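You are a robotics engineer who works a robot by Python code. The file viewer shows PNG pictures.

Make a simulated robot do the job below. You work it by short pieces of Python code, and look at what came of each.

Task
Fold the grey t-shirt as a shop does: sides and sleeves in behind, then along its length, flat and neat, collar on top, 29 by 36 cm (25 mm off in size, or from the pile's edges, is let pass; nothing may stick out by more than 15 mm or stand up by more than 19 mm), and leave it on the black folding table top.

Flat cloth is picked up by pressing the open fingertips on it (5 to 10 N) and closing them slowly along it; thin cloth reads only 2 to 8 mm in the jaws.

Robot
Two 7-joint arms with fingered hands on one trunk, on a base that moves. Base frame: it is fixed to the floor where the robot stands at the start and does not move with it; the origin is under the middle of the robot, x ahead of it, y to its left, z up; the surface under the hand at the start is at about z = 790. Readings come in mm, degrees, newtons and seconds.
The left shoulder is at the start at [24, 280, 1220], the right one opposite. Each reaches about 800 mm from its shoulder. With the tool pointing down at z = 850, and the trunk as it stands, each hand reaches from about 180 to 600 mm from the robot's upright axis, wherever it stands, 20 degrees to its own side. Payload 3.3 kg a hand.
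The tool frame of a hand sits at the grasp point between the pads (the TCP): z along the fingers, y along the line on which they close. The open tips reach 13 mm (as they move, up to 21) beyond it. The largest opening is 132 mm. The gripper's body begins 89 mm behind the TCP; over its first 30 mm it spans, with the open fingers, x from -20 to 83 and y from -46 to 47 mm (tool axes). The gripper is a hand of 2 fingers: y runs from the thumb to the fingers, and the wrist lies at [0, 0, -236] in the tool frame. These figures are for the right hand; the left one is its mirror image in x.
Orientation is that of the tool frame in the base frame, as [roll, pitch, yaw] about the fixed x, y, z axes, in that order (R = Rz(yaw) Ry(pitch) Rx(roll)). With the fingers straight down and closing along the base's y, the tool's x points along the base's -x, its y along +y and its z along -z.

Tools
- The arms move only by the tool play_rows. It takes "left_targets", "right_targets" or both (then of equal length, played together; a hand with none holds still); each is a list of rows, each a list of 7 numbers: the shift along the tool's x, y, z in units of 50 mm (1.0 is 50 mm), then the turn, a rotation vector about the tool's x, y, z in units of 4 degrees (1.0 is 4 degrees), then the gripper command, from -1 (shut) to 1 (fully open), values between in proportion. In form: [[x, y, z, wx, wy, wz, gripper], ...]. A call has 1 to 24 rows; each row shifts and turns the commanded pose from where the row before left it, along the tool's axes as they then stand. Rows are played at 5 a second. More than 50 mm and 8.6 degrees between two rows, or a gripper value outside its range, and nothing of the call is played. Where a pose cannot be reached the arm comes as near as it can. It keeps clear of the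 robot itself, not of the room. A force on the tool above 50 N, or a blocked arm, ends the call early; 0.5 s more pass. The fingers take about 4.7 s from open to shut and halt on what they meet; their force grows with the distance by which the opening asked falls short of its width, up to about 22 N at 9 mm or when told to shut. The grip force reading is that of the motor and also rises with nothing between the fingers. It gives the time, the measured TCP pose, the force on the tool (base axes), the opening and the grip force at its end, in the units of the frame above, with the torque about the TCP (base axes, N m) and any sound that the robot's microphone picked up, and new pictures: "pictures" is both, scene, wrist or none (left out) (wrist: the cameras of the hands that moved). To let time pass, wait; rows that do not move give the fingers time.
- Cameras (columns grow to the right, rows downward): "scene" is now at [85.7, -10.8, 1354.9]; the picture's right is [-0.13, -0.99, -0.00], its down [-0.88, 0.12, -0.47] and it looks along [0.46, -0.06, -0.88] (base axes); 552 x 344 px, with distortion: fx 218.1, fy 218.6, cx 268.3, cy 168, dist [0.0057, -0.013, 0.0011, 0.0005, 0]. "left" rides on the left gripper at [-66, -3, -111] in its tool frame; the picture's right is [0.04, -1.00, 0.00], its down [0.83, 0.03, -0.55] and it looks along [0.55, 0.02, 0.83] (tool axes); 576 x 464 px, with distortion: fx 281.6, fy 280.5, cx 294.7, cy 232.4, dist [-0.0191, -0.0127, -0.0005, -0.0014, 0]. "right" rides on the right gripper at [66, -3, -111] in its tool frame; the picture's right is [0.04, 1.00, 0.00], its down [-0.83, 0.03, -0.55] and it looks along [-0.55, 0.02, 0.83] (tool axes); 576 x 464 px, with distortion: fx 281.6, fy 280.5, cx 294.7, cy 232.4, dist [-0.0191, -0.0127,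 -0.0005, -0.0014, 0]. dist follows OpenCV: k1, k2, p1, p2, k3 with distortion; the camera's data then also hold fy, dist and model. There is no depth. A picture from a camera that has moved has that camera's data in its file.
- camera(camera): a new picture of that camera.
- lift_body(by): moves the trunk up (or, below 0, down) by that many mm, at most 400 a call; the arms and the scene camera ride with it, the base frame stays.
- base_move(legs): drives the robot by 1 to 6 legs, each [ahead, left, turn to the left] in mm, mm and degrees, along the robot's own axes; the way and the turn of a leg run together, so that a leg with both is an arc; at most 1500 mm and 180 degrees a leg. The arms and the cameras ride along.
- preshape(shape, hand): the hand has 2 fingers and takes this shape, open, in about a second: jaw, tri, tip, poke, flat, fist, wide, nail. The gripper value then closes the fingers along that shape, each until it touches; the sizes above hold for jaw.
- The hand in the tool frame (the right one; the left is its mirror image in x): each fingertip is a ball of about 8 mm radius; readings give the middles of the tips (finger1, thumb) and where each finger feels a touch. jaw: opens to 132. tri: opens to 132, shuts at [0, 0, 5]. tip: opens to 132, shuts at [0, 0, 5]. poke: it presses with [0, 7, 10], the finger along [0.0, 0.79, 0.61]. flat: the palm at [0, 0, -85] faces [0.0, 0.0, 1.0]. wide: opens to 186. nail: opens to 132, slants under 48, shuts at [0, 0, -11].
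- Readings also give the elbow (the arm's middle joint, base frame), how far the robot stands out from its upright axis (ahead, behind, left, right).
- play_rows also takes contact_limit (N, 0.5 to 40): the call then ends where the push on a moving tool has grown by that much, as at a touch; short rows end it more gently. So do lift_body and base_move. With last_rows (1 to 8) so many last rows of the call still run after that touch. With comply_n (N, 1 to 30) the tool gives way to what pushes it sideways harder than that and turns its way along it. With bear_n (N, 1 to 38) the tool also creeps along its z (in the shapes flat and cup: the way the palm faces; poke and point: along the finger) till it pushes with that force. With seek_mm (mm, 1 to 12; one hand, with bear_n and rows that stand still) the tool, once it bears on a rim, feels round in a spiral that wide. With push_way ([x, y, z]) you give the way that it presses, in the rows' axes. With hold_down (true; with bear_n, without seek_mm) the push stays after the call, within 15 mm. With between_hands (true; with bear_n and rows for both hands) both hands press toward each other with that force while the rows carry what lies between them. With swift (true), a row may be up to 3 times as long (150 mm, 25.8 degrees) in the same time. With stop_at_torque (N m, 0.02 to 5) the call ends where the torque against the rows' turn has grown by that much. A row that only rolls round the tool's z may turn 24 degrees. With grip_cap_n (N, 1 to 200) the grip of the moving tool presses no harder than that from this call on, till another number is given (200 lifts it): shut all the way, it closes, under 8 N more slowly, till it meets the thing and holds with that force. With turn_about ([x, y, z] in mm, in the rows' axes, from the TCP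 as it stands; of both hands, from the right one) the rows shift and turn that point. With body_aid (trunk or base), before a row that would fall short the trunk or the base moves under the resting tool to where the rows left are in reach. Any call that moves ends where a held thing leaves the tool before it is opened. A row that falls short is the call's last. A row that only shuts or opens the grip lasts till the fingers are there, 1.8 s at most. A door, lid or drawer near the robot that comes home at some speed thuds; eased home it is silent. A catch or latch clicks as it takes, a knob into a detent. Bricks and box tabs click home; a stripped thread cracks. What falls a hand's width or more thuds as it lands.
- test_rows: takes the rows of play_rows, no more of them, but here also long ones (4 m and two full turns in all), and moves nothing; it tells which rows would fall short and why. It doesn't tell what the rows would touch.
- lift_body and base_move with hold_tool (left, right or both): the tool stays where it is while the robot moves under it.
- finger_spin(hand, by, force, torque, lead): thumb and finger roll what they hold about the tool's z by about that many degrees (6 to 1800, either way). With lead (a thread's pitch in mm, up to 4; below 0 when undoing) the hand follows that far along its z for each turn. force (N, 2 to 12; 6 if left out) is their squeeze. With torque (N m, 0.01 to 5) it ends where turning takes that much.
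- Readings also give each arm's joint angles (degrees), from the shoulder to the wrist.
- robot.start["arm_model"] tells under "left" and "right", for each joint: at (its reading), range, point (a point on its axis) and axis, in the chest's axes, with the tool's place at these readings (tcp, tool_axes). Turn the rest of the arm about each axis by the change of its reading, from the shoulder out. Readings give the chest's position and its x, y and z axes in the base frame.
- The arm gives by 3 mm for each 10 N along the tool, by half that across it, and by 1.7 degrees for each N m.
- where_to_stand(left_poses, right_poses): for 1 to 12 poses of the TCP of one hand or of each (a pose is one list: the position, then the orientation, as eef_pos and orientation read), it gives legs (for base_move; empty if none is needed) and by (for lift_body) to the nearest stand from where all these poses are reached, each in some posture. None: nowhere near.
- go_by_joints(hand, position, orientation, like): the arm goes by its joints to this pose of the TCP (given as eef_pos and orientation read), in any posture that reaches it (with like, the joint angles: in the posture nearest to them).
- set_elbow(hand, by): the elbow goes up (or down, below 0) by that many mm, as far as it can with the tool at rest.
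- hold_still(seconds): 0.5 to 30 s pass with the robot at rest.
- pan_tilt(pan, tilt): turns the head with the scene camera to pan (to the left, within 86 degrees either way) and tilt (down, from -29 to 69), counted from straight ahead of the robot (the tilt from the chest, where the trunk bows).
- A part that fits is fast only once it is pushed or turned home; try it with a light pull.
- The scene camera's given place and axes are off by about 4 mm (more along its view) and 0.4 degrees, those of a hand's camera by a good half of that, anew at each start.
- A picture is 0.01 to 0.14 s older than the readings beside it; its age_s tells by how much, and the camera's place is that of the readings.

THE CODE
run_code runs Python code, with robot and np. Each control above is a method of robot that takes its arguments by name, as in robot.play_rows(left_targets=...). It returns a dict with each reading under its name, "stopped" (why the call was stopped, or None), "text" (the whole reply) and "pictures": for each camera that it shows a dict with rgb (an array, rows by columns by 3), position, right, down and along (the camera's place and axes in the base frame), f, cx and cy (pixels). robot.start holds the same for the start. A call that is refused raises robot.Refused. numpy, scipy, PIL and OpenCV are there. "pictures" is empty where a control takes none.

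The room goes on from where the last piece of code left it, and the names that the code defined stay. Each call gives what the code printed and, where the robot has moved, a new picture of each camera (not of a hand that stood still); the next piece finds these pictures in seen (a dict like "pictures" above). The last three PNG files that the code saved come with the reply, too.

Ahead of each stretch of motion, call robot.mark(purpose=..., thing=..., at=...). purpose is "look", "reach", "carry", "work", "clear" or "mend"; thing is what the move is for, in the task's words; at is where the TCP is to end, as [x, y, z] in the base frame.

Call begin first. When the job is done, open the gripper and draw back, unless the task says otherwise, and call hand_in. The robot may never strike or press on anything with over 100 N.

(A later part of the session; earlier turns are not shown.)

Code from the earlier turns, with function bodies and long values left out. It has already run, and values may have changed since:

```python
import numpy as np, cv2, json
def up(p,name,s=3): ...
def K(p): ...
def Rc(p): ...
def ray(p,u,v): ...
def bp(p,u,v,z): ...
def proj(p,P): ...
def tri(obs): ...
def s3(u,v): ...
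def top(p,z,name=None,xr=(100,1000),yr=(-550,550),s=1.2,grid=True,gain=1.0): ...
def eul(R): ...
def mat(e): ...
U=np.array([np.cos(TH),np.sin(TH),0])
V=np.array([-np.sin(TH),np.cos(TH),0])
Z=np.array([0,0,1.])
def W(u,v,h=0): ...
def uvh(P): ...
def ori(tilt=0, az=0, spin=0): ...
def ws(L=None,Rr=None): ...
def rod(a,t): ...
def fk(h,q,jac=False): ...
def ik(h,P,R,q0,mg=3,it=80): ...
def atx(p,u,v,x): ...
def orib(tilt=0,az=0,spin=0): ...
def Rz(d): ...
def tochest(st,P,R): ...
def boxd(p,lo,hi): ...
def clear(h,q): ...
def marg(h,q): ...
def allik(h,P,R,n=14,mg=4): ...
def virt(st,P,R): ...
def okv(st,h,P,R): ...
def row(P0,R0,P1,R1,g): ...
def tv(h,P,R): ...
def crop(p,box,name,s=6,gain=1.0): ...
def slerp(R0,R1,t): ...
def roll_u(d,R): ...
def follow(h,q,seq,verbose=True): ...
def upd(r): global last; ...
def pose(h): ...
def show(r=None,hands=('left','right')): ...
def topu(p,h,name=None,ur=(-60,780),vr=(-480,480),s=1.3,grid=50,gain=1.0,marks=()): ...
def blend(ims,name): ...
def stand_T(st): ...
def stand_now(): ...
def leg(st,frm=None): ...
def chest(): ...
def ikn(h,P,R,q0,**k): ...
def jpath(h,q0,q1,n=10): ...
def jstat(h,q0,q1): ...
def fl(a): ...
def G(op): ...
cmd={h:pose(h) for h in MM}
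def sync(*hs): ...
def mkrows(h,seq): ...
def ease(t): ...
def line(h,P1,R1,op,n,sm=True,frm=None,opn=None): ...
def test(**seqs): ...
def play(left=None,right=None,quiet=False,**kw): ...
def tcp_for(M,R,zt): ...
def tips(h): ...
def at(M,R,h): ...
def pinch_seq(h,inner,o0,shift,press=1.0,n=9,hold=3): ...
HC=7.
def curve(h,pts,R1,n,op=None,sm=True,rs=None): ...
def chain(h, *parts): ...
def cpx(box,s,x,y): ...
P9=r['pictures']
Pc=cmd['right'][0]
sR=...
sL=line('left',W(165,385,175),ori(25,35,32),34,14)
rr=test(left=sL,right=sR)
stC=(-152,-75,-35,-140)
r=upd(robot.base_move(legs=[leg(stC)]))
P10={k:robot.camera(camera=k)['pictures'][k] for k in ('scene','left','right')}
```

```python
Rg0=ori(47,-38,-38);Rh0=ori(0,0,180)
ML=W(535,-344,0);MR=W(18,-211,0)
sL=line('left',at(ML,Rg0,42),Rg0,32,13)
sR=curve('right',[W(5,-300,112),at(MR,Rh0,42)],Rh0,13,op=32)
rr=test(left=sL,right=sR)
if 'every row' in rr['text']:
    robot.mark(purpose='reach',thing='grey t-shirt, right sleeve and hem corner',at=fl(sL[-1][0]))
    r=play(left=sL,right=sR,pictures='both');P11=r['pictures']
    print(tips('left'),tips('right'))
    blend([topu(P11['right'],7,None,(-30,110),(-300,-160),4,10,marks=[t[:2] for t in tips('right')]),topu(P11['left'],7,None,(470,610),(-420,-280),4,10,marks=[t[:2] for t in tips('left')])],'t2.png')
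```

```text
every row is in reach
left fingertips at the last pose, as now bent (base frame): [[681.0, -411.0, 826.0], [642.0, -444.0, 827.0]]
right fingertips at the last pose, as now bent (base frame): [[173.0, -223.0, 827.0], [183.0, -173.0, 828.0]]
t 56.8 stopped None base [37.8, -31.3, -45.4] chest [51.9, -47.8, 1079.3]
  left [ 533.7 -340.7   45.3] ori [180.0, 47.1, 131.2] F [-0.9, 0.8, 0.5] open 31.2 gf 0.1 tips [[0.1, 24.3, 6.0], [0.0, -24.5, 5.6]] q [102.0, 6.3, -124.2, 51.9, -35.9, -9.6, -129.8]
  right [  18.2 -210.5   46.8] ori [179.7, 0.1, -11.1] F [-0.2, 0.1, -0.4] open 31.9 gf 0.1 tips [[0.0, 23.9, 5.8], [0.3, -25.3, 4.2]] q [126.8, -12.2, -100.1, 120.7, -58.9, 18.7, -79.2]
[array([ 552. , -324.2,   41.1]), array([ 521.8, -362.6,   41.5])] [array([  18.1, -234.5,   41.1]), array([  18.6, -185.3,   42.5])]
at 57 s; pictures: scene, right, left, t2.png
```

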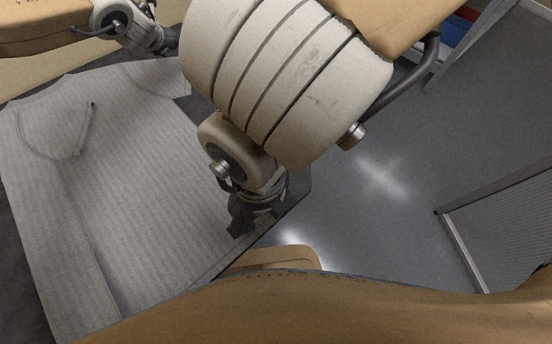

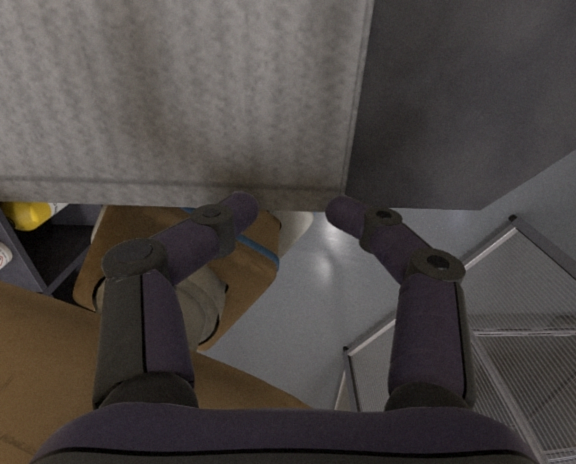

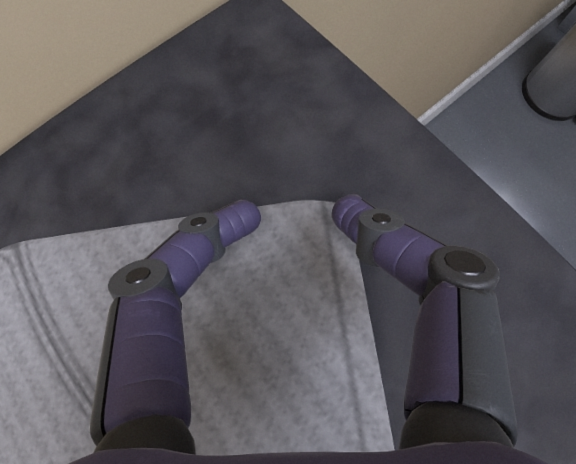

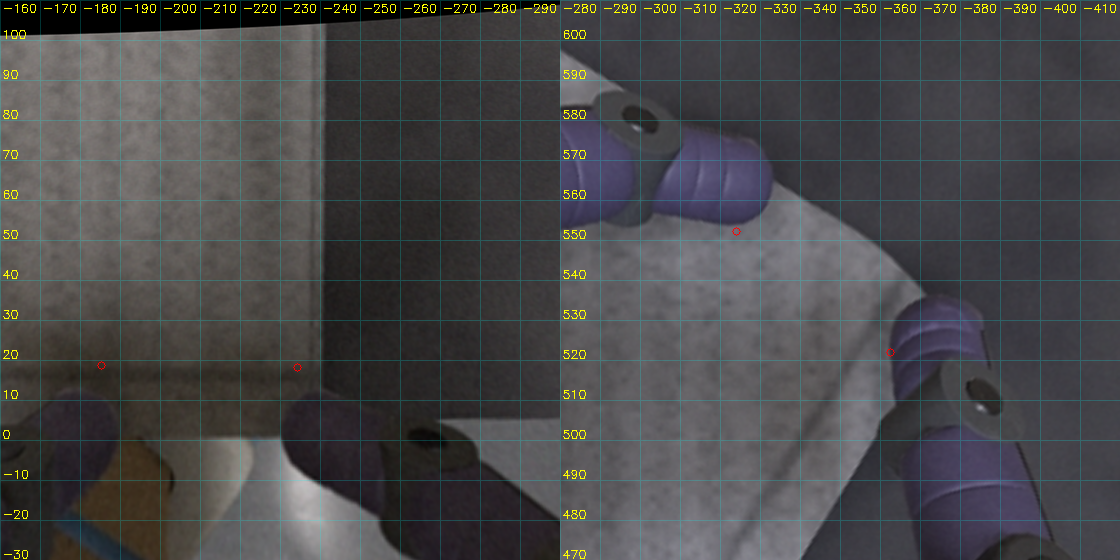

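```python
ML=W(531,-345,0);MR=W(19,-211.5,0)
robot.mark(purpose='work',thing='grey t-shirt, pinch right sleeve and hem corner',at=fl(at(ML,Rg0,14)))
hs=[30,22,19,17,15.5,14,12.5,11]
r=play(left=[(at(ML,Rg0,h),Rg0,32) for h in hs],right=[(at(MR,Rh0,h),Rh0,32) for h in hs],contact_limit=3)
print(tips('left'),tips('right'))
```

```text
t 59.1 stopped stopped in row 7 (right hand): the force on the tool changed by as much as was asked; the commanded pose now lies on the row's line, as far along as the tool got base [37.8, -31.3, -45.4] chest [51.9, -47.8, 1078.1]
  left [ 529.1 -343.1   19.6] ori [180.0, 47.1, 131.2] F [-0.7, 1.0, 1.3] open 32.4 gf 0.1 tips [[0.1, 24.3, 6.0], [-0.1, -24.2, 3.3]] q [98.0, 6.0, -121.4, 50.1, -35.0, -12.4, -132.8]
  right [  19.8 -211.4   20.9] ori [179.8, 0.1, -11.1] F [0.3, 0.0, 1.9] open 31.9 gf 0.0 tips [[0.6, 23.9, 5.3], [0.3, -25.3, 4.2]] q [121.2, -13.5, -101.8, 119.8, -61.5, 14.0, -80.4]
[array([ 547.5, -326.6,   15.4]), array([ 516.2, -363.8,   17.4])] [array([  20.3, -235.3,   15.7]), array([  20.2, -186.1,   16.6])]
at 59 s; pictures: scene, right, left
```

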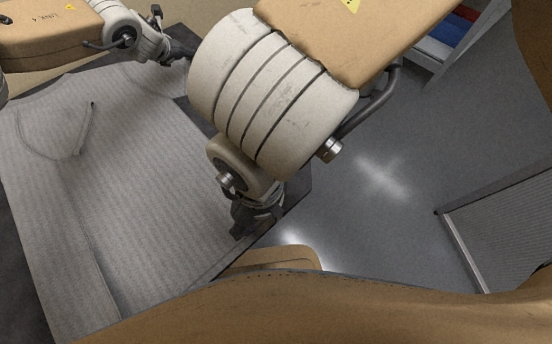

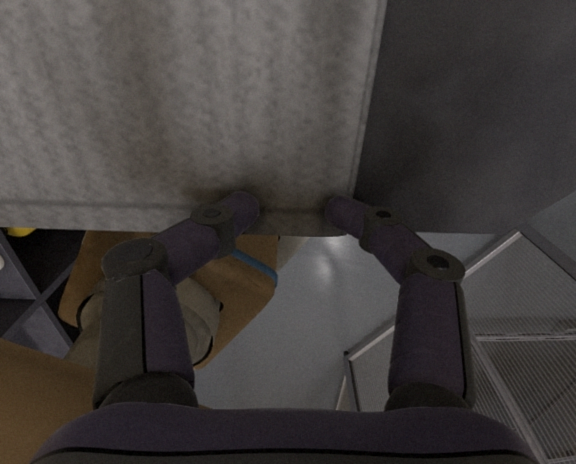

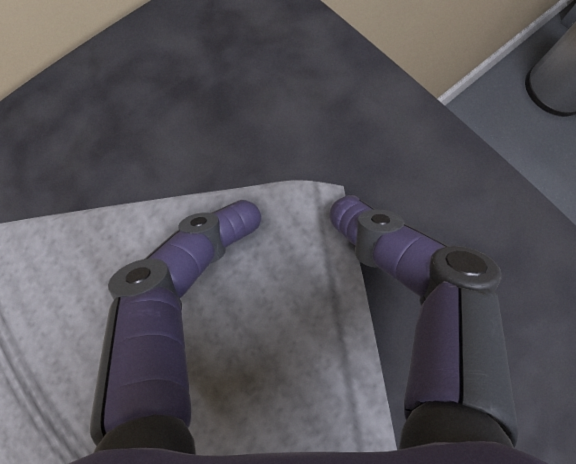

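```python
def pinch_seq(h,inner,o0,shift,press=1.0,n=8,hold=3,pre=2):
    P,R=cmd[h];out=[(P-Z*press*(i+1)/pre,R,o0) for i in range(pre)];P=P-Z*press
    for i in range(1,n+1): out.append((P+inner*shift*i/n,R,o0*(1-i/n)))
    out+= [out[-1]]*hold
    return out
inL=0.616*U+0.788*V
r=play(left=pinch_seq('left',inL,32,16,3.6),right=pinch_seq('right',V,32,16,2.8),pictures='both')
print(tips('left'),tips('right'))
P12=r['pictures']
crop(P12['left'],(180,130,420,330),'c1.png',4,1.6);crop(P12['right'],(180,100,420,280),'c2.png',4,1.6)
blend([topu(q_['scene'],HC,None,(-60,760),(-440,240),.9,50) for q_ in (P10,P12)],'t1.png')
```

```text
t 62.4 stopped None base [37.8, -31.3, -45.4] chest [51.4, -47.5, 1078.6]
  left [ 537.9 -331.3   17.7] ori [-179.8, 47.2, 131.2] F [-1.4, -0.2, 4.8] open 10.6 gf 21.9 tips [[-0.2, 5.6, 1.4], [0.3, -9.5, 3.4]] q [97.9, 8.4, -122.0, 51.7, -33.4, -12.3, -133.6]
  right [  19.3 -195.7   19.1] ori [179.7, 0.1, -11.1] F [-0.3, -0.8, 3.9] open 11.5 gf 21.8 tips [[0.7, 6.7, 1.6], [0.2, -9.4, 1.8]] q [112.1, -15.5, -94.5, 116.9, -74.1, 11.2, -81.2]
  ! left_mean force [-1.57, -0.09, 4.88]
  ! left_touch [None, [4.6, -11.9, 13.0]]
  ! right_mean force [-0.09, -0.92, 3.86]
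[array([ 542.3, -327.6,   16.9]), array([ 533.9, -340.2,   15.2])] [array([  19.9, -202.4,   17.5]), array([  19.5, -186.3,   17.3])]
at 62 s; pictures: scene, right, left, c1.png, c2.png, t1.png
```

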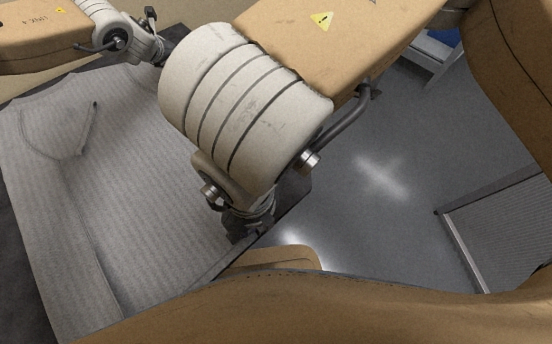

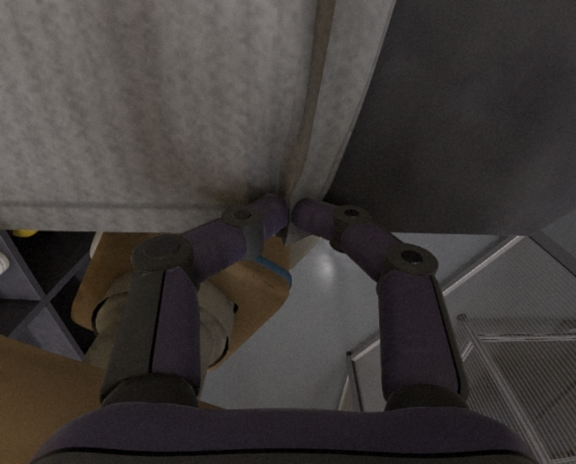

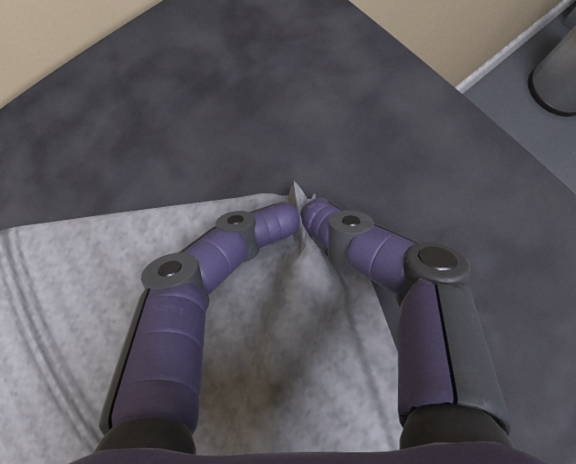

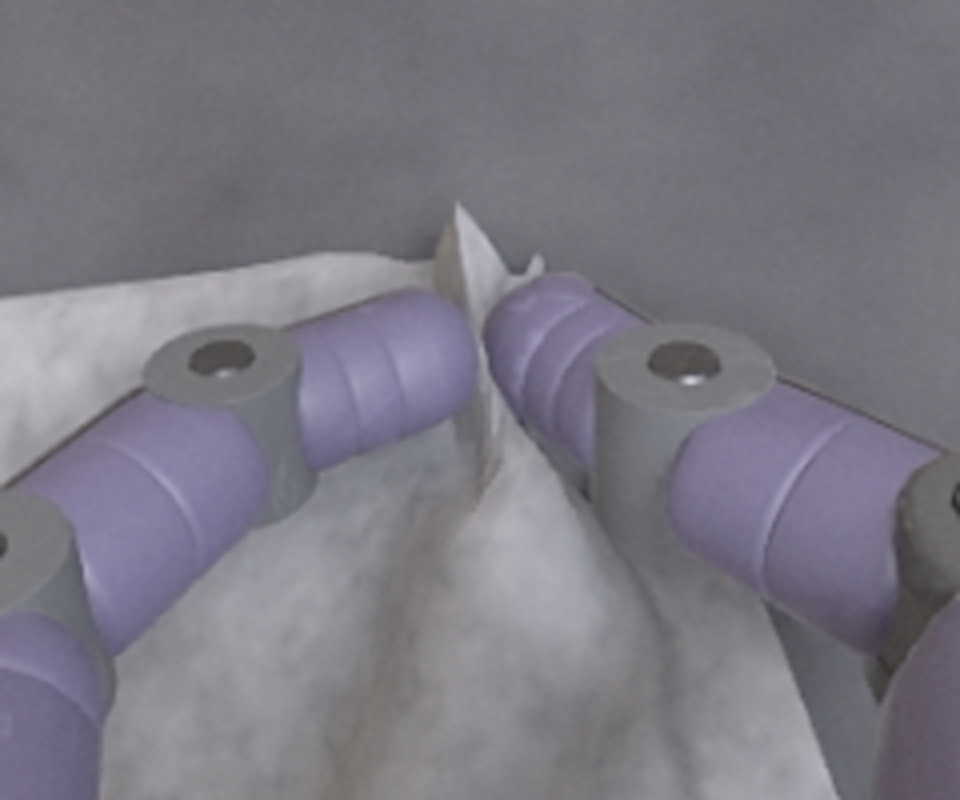

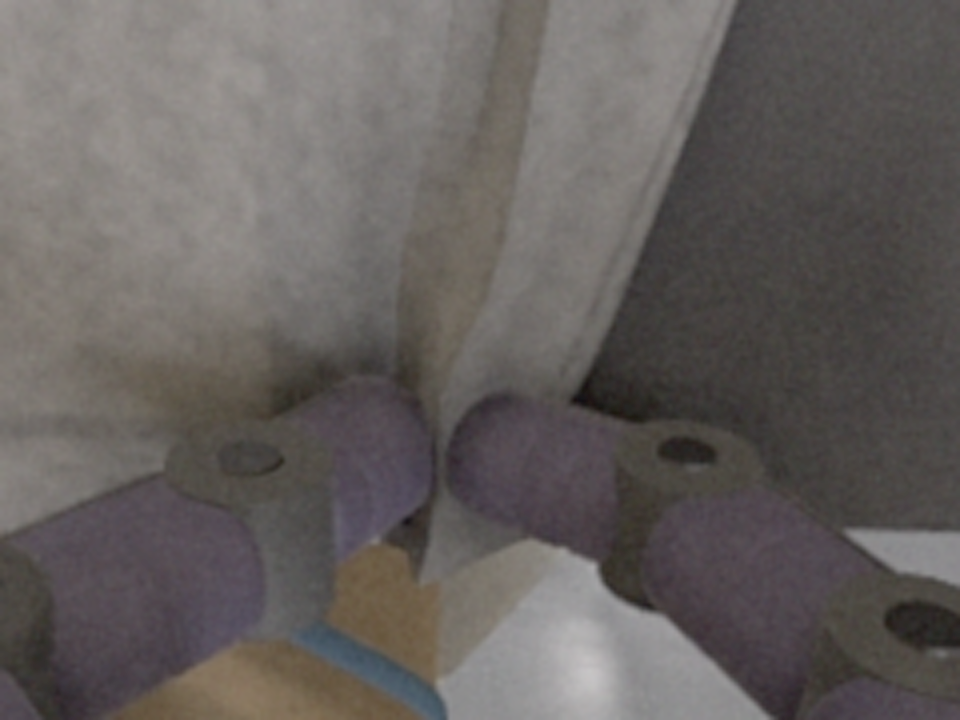

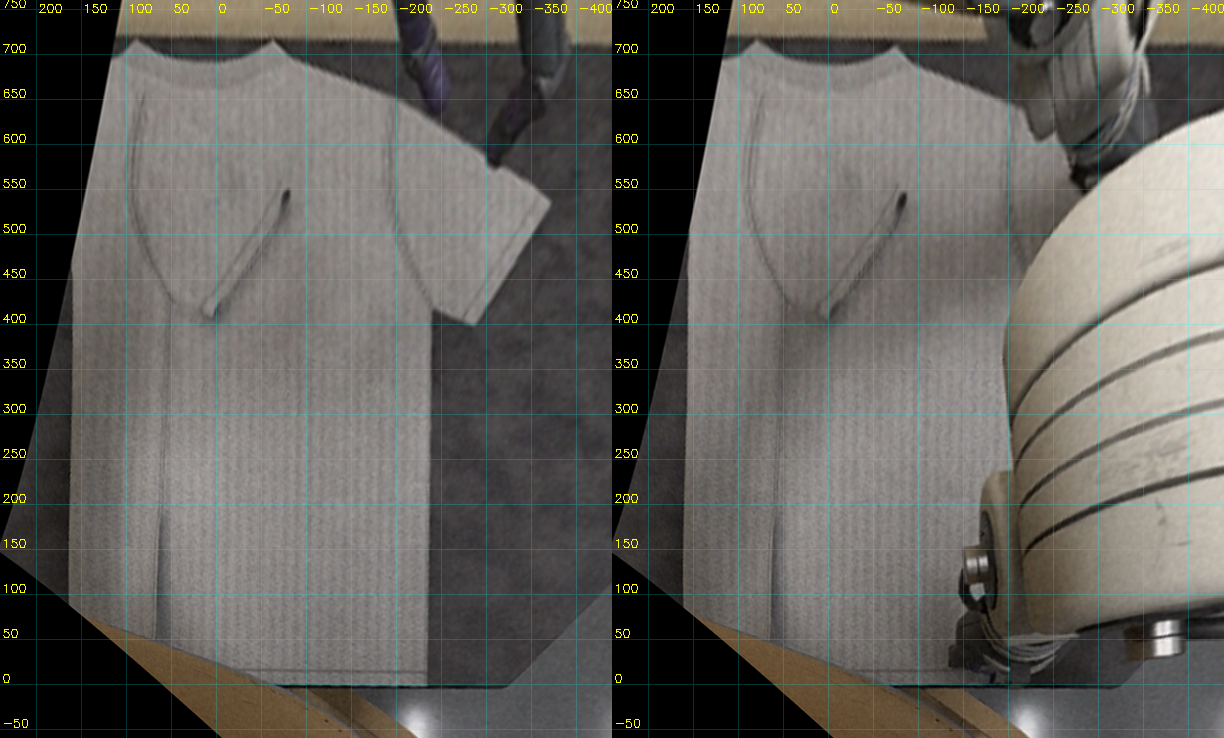

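```python
Rg1=roll_u(-12,ori(15,-10,25))
Rgm=slerp(Rg0,Rg1,.45)
sL=curve('left',[W(538,-318,48),W(539,-283,82),W(540,-245,98),W(541,-205,100)],Rgm,12)
sR=curve('right',[W(19,-195,28),W(19,-193,40)],None,12)
rr=test(left=sL,right=sR)
if 'every row' in rr['text']:
    robot.mark(purpose='work',thing='grey t-shirt, fold right side in',at=fl(W(541,-80,100)))
    r=play(left=sL,right=sR)
    s0=stand_now();stD=(s0[0],s0[1]+125,s0[2],-140)
    r=upd(robot.base_move(legs=[leg(stD)],hold_tool='right'));show();print(np.array(stand_now()));sync()
    P13={k:robot.camera(camera=k)['pictures'][k] for k in ('scene','left','right')}
    topu(P13['scene'],HC,'t1.png',(-60,760),(-480,480),1.3,50)
    topu(P13['left'],HC,'t2.png',(300,760),(-480,200),1.8,20)
```

```text
every row is in reach
left fingertips at the last pose, as now bent (base frame): [[696.0, -286.0, 882.0], [690.0, -301.0, 885.0]]
right fingertips at the last pose, as now bent (base frame): [[180.0, -188.0, 823.0], [183.0, -172.0, 823.0]]
t 65.3 stopped None base [37.8, -31.3, -45.4] chest [52.5, -47.1, 1077.9]
  left [ 541.1 -204.7  100.1] ori [-163.4, 31.0, 166.0] F [-1.0, 0.4, 0.5] open 10.3 gf 21.8 tips [[-0.2, 5.6, 1.4], [0.3, -9.5, 3.4]] q [111.5, 27.5, -109.0, 69.8, -60.0, -6.4, -110.0]
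  right [  18.2 -192.9   39.7] ori [179.7, 0.1, -11.1] F [0.1, -0.3, -0.1] open 11.5 gf 22.0 tips [[0.7, 6.7, 1.6], [0.3, -8.8, 3.0]] q [116.5, -14.9, -92.2, 117.7, -72.9, 15.2, -79.9]
t 68.5 stopped None base [60.3, 88.0, -45.7] chest [74.2, 74.5, 1077.9]
  left [539.5 -79.4 100.3] ori [-163.5, 31.1, 166.0] F [-0.8, 0.4, 0.6] open 10.3 gf 22.1 tips [[-0.2, 5.6, 1.4], [0.3, -9.5, 3.4]] q [111.6, 27.6, -108.9, 70.0, -60.0, -6.4, -109.9]
  right [  17.5 -193.8   39.4] ori [179.7, 0.1, -11.1] F [0.1, 0.2, 0.3] open 11.5 gf 21.8 tips [[0.7, 6.7, 1.6], [0.3, -8.8, 3.0]] q [115.2, 8.9, -98.2, 126.1, -74.0, 13.8, -96.7]
[-151.6   48.2  -34.8 -141.4]
at 69 s; pictures: scene, right, left, t1.png, t2.png
```

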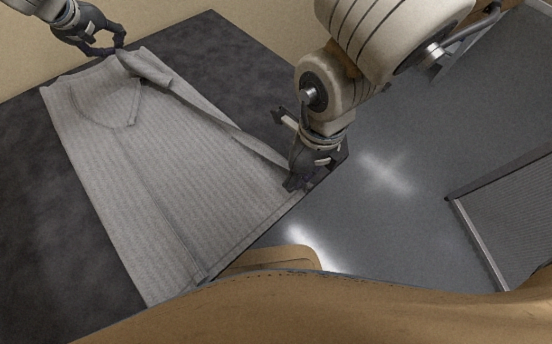

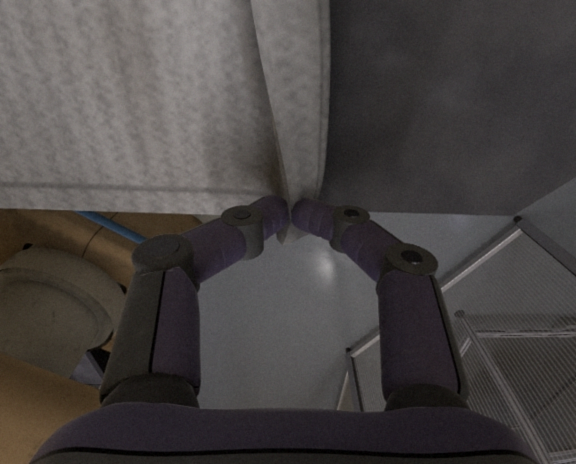

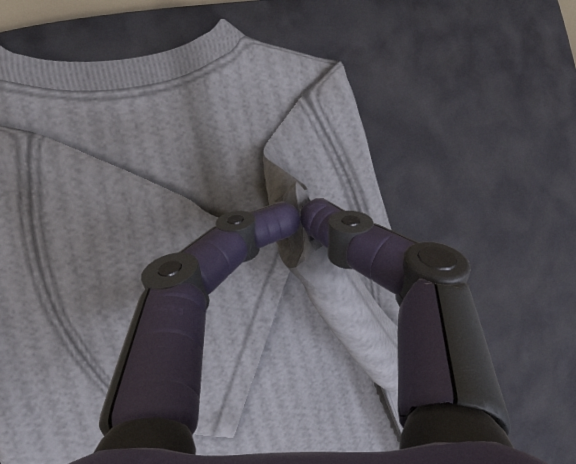

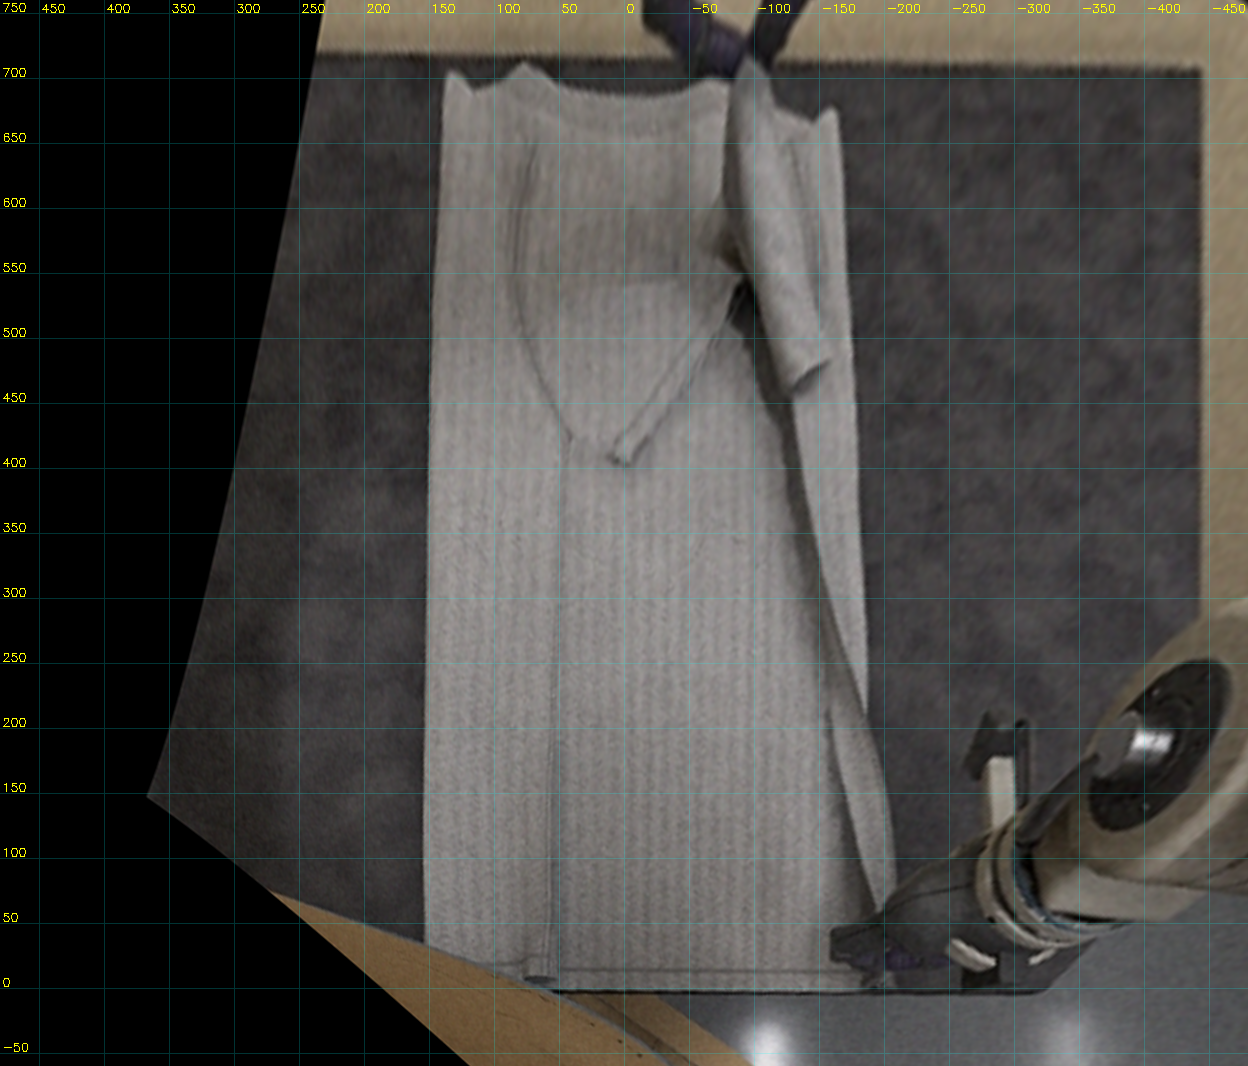

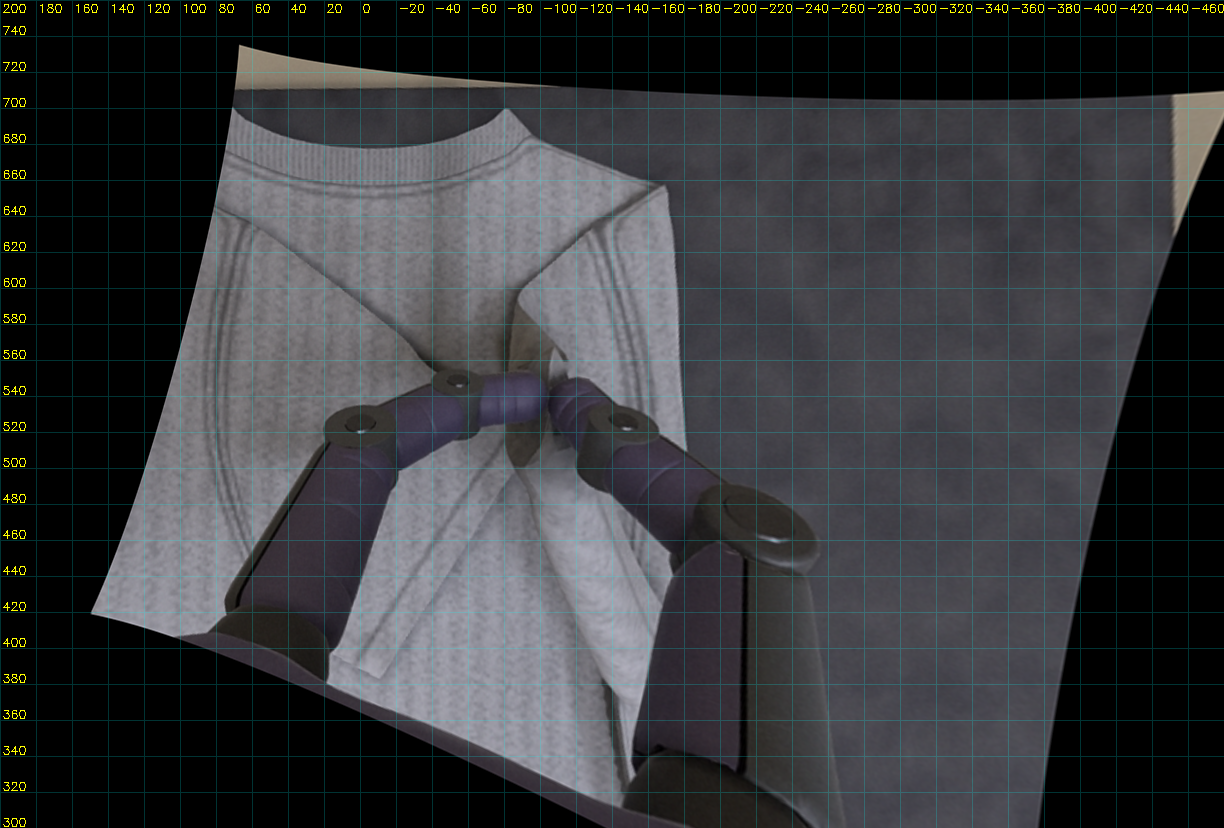

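```python
sL=curve('left',[W(541,-40,88),W(543,5,60),W(544,36,36)],Rg1,14)
sR=curve('right',[W(19,-172,54),W(20,-140,59),W(21,-102,50),W(21,-78,31)],None,14)
rr=test(left=sL,right=sR)
if 'every row' in rr['text']:
    robot.mark(purpose='work',thing='grey t-shirt, fold right side in',at=fl(sL[-1][0]))
    r=play(left=sL,right=sR,pictures='both');P14=r['pictures']
    topu(P14['scene'],HC+3,'t1.png',(-60,760),(-330,330),1.3,50)
    topu(P14['left'],HC+5,'t2.png',(380,760),(-260,200),2.4,20)
    topu(P14['right'],HC+5,'t3.png',(-30,130),(-220,40),4,10)
```

```text
every row is in reach
left fingertips at the last pose, as now bent (base frame): [[740.0, -50.0, 817.0], [744.0, -65.0, 822.0]]
right fingertips at the last pose, as now bent (base frame): [[205.0, -75.0, 814.0], [208.0, -59.0, 813.0]]
t 72.4 stopped None base [60.3, 87.9, -45.7] chest [75.1, 75.7, 1078.3]
  left [544.4  36.8  35.5] ori [-160.3, 6.7, -163.5] F [-1.1, 0.5, 0.0] open 10.3 gf 21.6 tips [[-0.2, 5.6, 1.4], [0.3, -9.5, 3.4]] q [104.6, 40.2, -103.9, 64.2, -66.8, 4.7, -93.3]
  right [ 21.4 -77.3  31.1] ori [179.7, 0.1, -11.1] F [-0.1, 0.1, 0.0] open 11.5 gf 22.2 tips [[0.7, 6.7, 1.6], [0.3, -8.8, 3.0]] q [117.3, -13.8, -95.9, 117.9, -69.4, 14.4, -81.3]
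at 72 s; pictures: scene, right, left, t1.png, t2.png, t3.png
```

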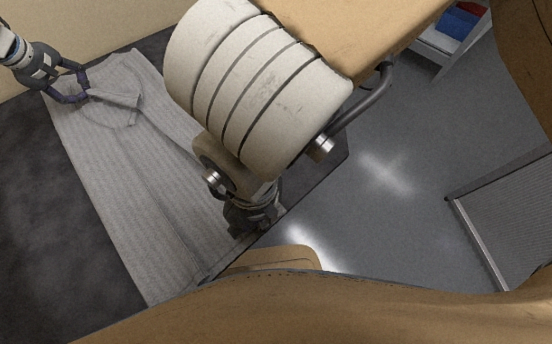

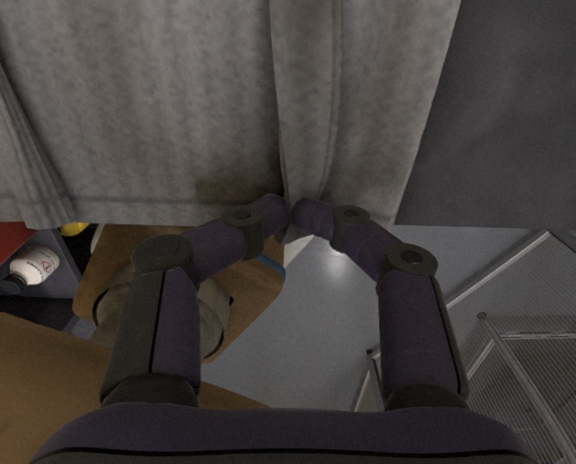

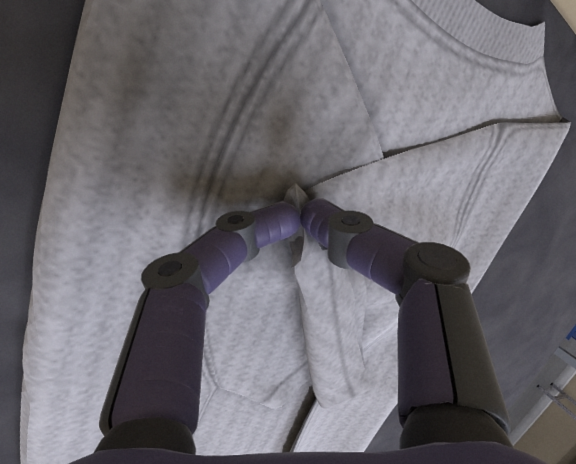

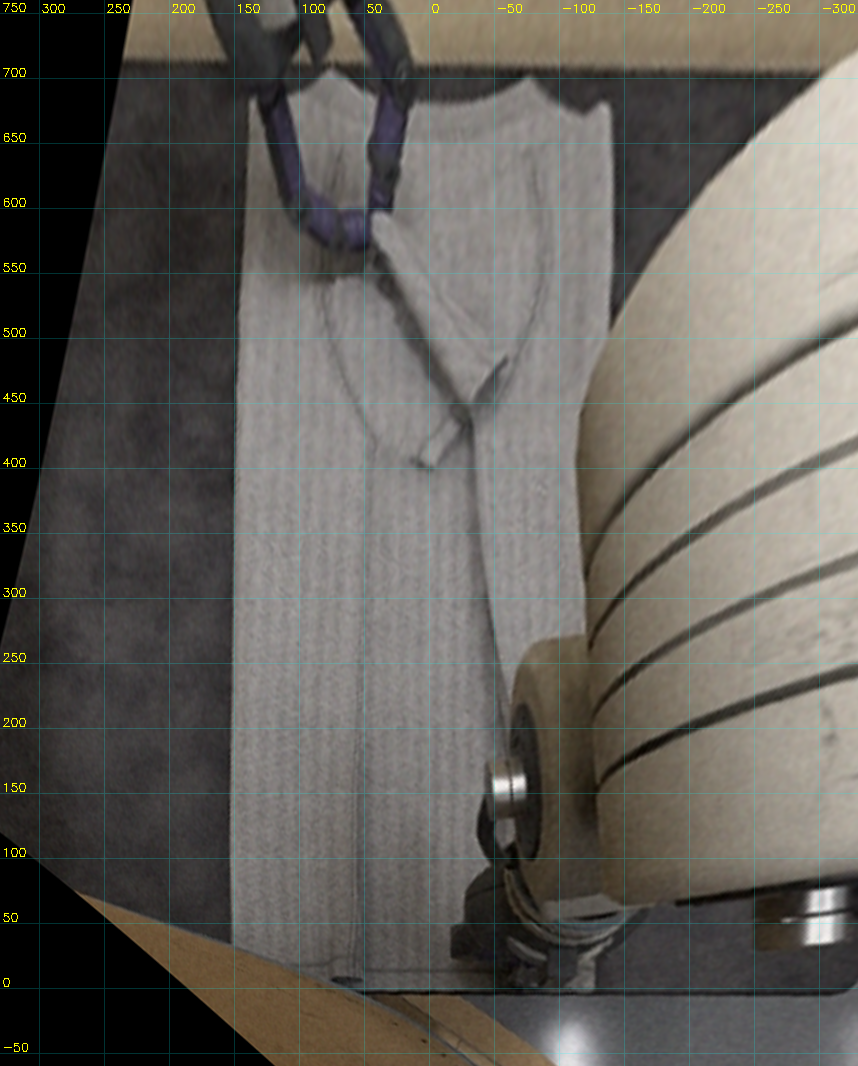

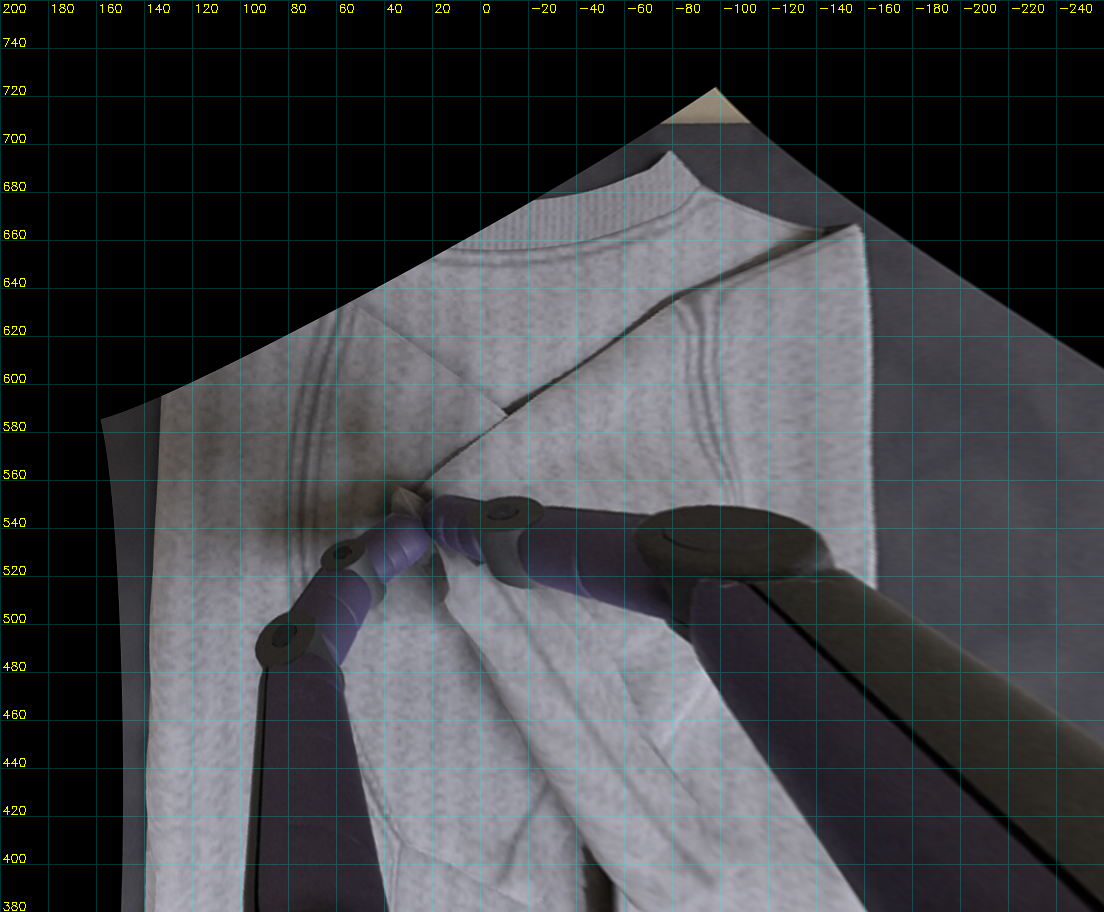

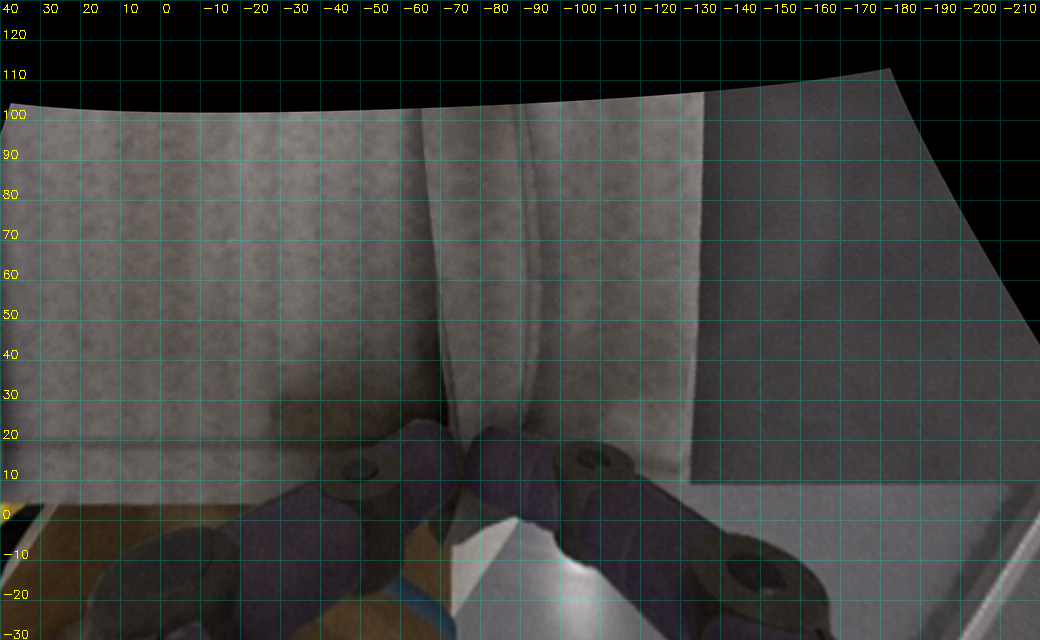

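```python
Rb2=ori(30,-48,-48)
sL=chain('left',(W(544,39,38),None,24,5),(W(540,42,60),None,40,3),(W(505,-15,95),Rb2,68,10,True))
sR=chain('right',(W(21,-76,33),None,24,5),(W(27,-80,50),None,36,3),(W(110,-150,140),None,36,10,True))
rr=test(left=sL,right=sR)
if 'every row' in rr['text']:
    robot.mark(purpose='clear',thing='grey t-shirt, right side',at=fl(sL[-1][0]))
    r=play(left=sL,right=sR,pictures='both');P15=r['pictures']
    topu(P15['scene'],HC+3,'t1.png',(-60,760),(-330,330),1.3,50)
    topu(P15['left'],HC+9,'t2.png',(360,700),(-180,160),3.2,10)
    topu(P15['right'],HC+5,'t3.png',(-30,230),(-220,180),3,10)
```

```text
every row is in reach
left fingertips at the last pose, as now bent (base frame): [[699.0, -95.0, 878.0], [686.0, -104.0, 877.0]]
right fingertips at the last pose, as now bent (base frame): [[278.0, -163.0, 923.0], [281.0, -147.0, 922.0]]
Traceback (most recent call last):
  File "code44", line 8, in <module>
    r=play(left=sL,right=sR,pictures='both');P15=r['pictures']
  File "code17", line 26, in play
    r=upd(robot.play_rows(**{h+'_targets':mkrows(h,s) for h,s in seqs.items()},**kw))
          ~~~~~~~~~~~~~~~^^^^^^^^^^^^^^^^^^^^^^^^^^^^^^^^^^^^^^^^^^^^^^^^^^^^^^^^^^^
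Refused: row 12 steps farther than a row can; nothing moved
at 73 s; pictures: scene
```

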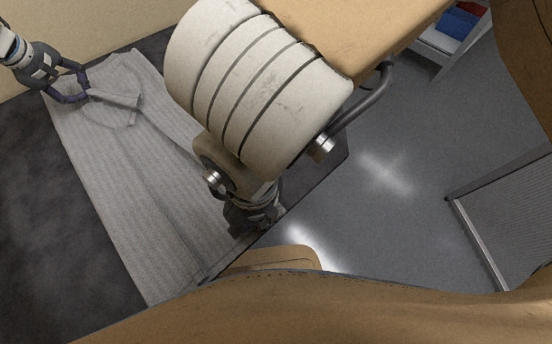

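```python
sL=chain('left',(W(544,39,38),None,24,5),(W(540,42,60),None,40,3),(W(505,-15,95),Rb2,68,12,True))
sR=chain('right',(W(21,-76,33),None,24,5),(W(27,-80,50),None,36,3),(W(110,-150,140),None,36,12,True))
print(max(np.linalg.norm(x[3:6])*4 for x in mkrows('left',sL)))
r=play(left=sL,right=sR,pictures='both');P15=r['pictures']
topu(P15['scene'],HC+3,'t1.png',(-60,760),(-330,330),1.3,50)
topu(P15['left'],HC+9,'t2.png',(360,700),(-180,160),3.2,10)
topu(P15['right'],HC+5,'t3.png',(-30,230),(-220,180),3,10)
```

```text
7.737319010466497
t 78.0 stopped None base [60.3, 87.9, -45.7] chest [74.8, 75.5, 1078.5]
  left [504.8 -14.6  94.5] ori [179.9, 30.1, 121.2] F [-0.8, 1.1, 0.2] open 67.0 gf 0.1 tips [[0.4, 40.8, 4.8], [0.0, -41.7, 3.6]] q [115.6, 43.3, -110.0, 86.7, -59.7, 0.3, -148.4]
  right [ 110.1 -149.4  140.7] ori [179.7, 0.1, -11.1] F [0.1, -0.2, -0.1] open 36.2 gf 0.0 tips [[-0.2, 26.3, 5.2], [0.0, -26.4, 4.7]] q [133.6, -6.5, -101.8, 93.7, -70.4, 37.8, -111.8]
at 78 s; pictures: scene, right, left, t1.png, t2.png, t3.png
```

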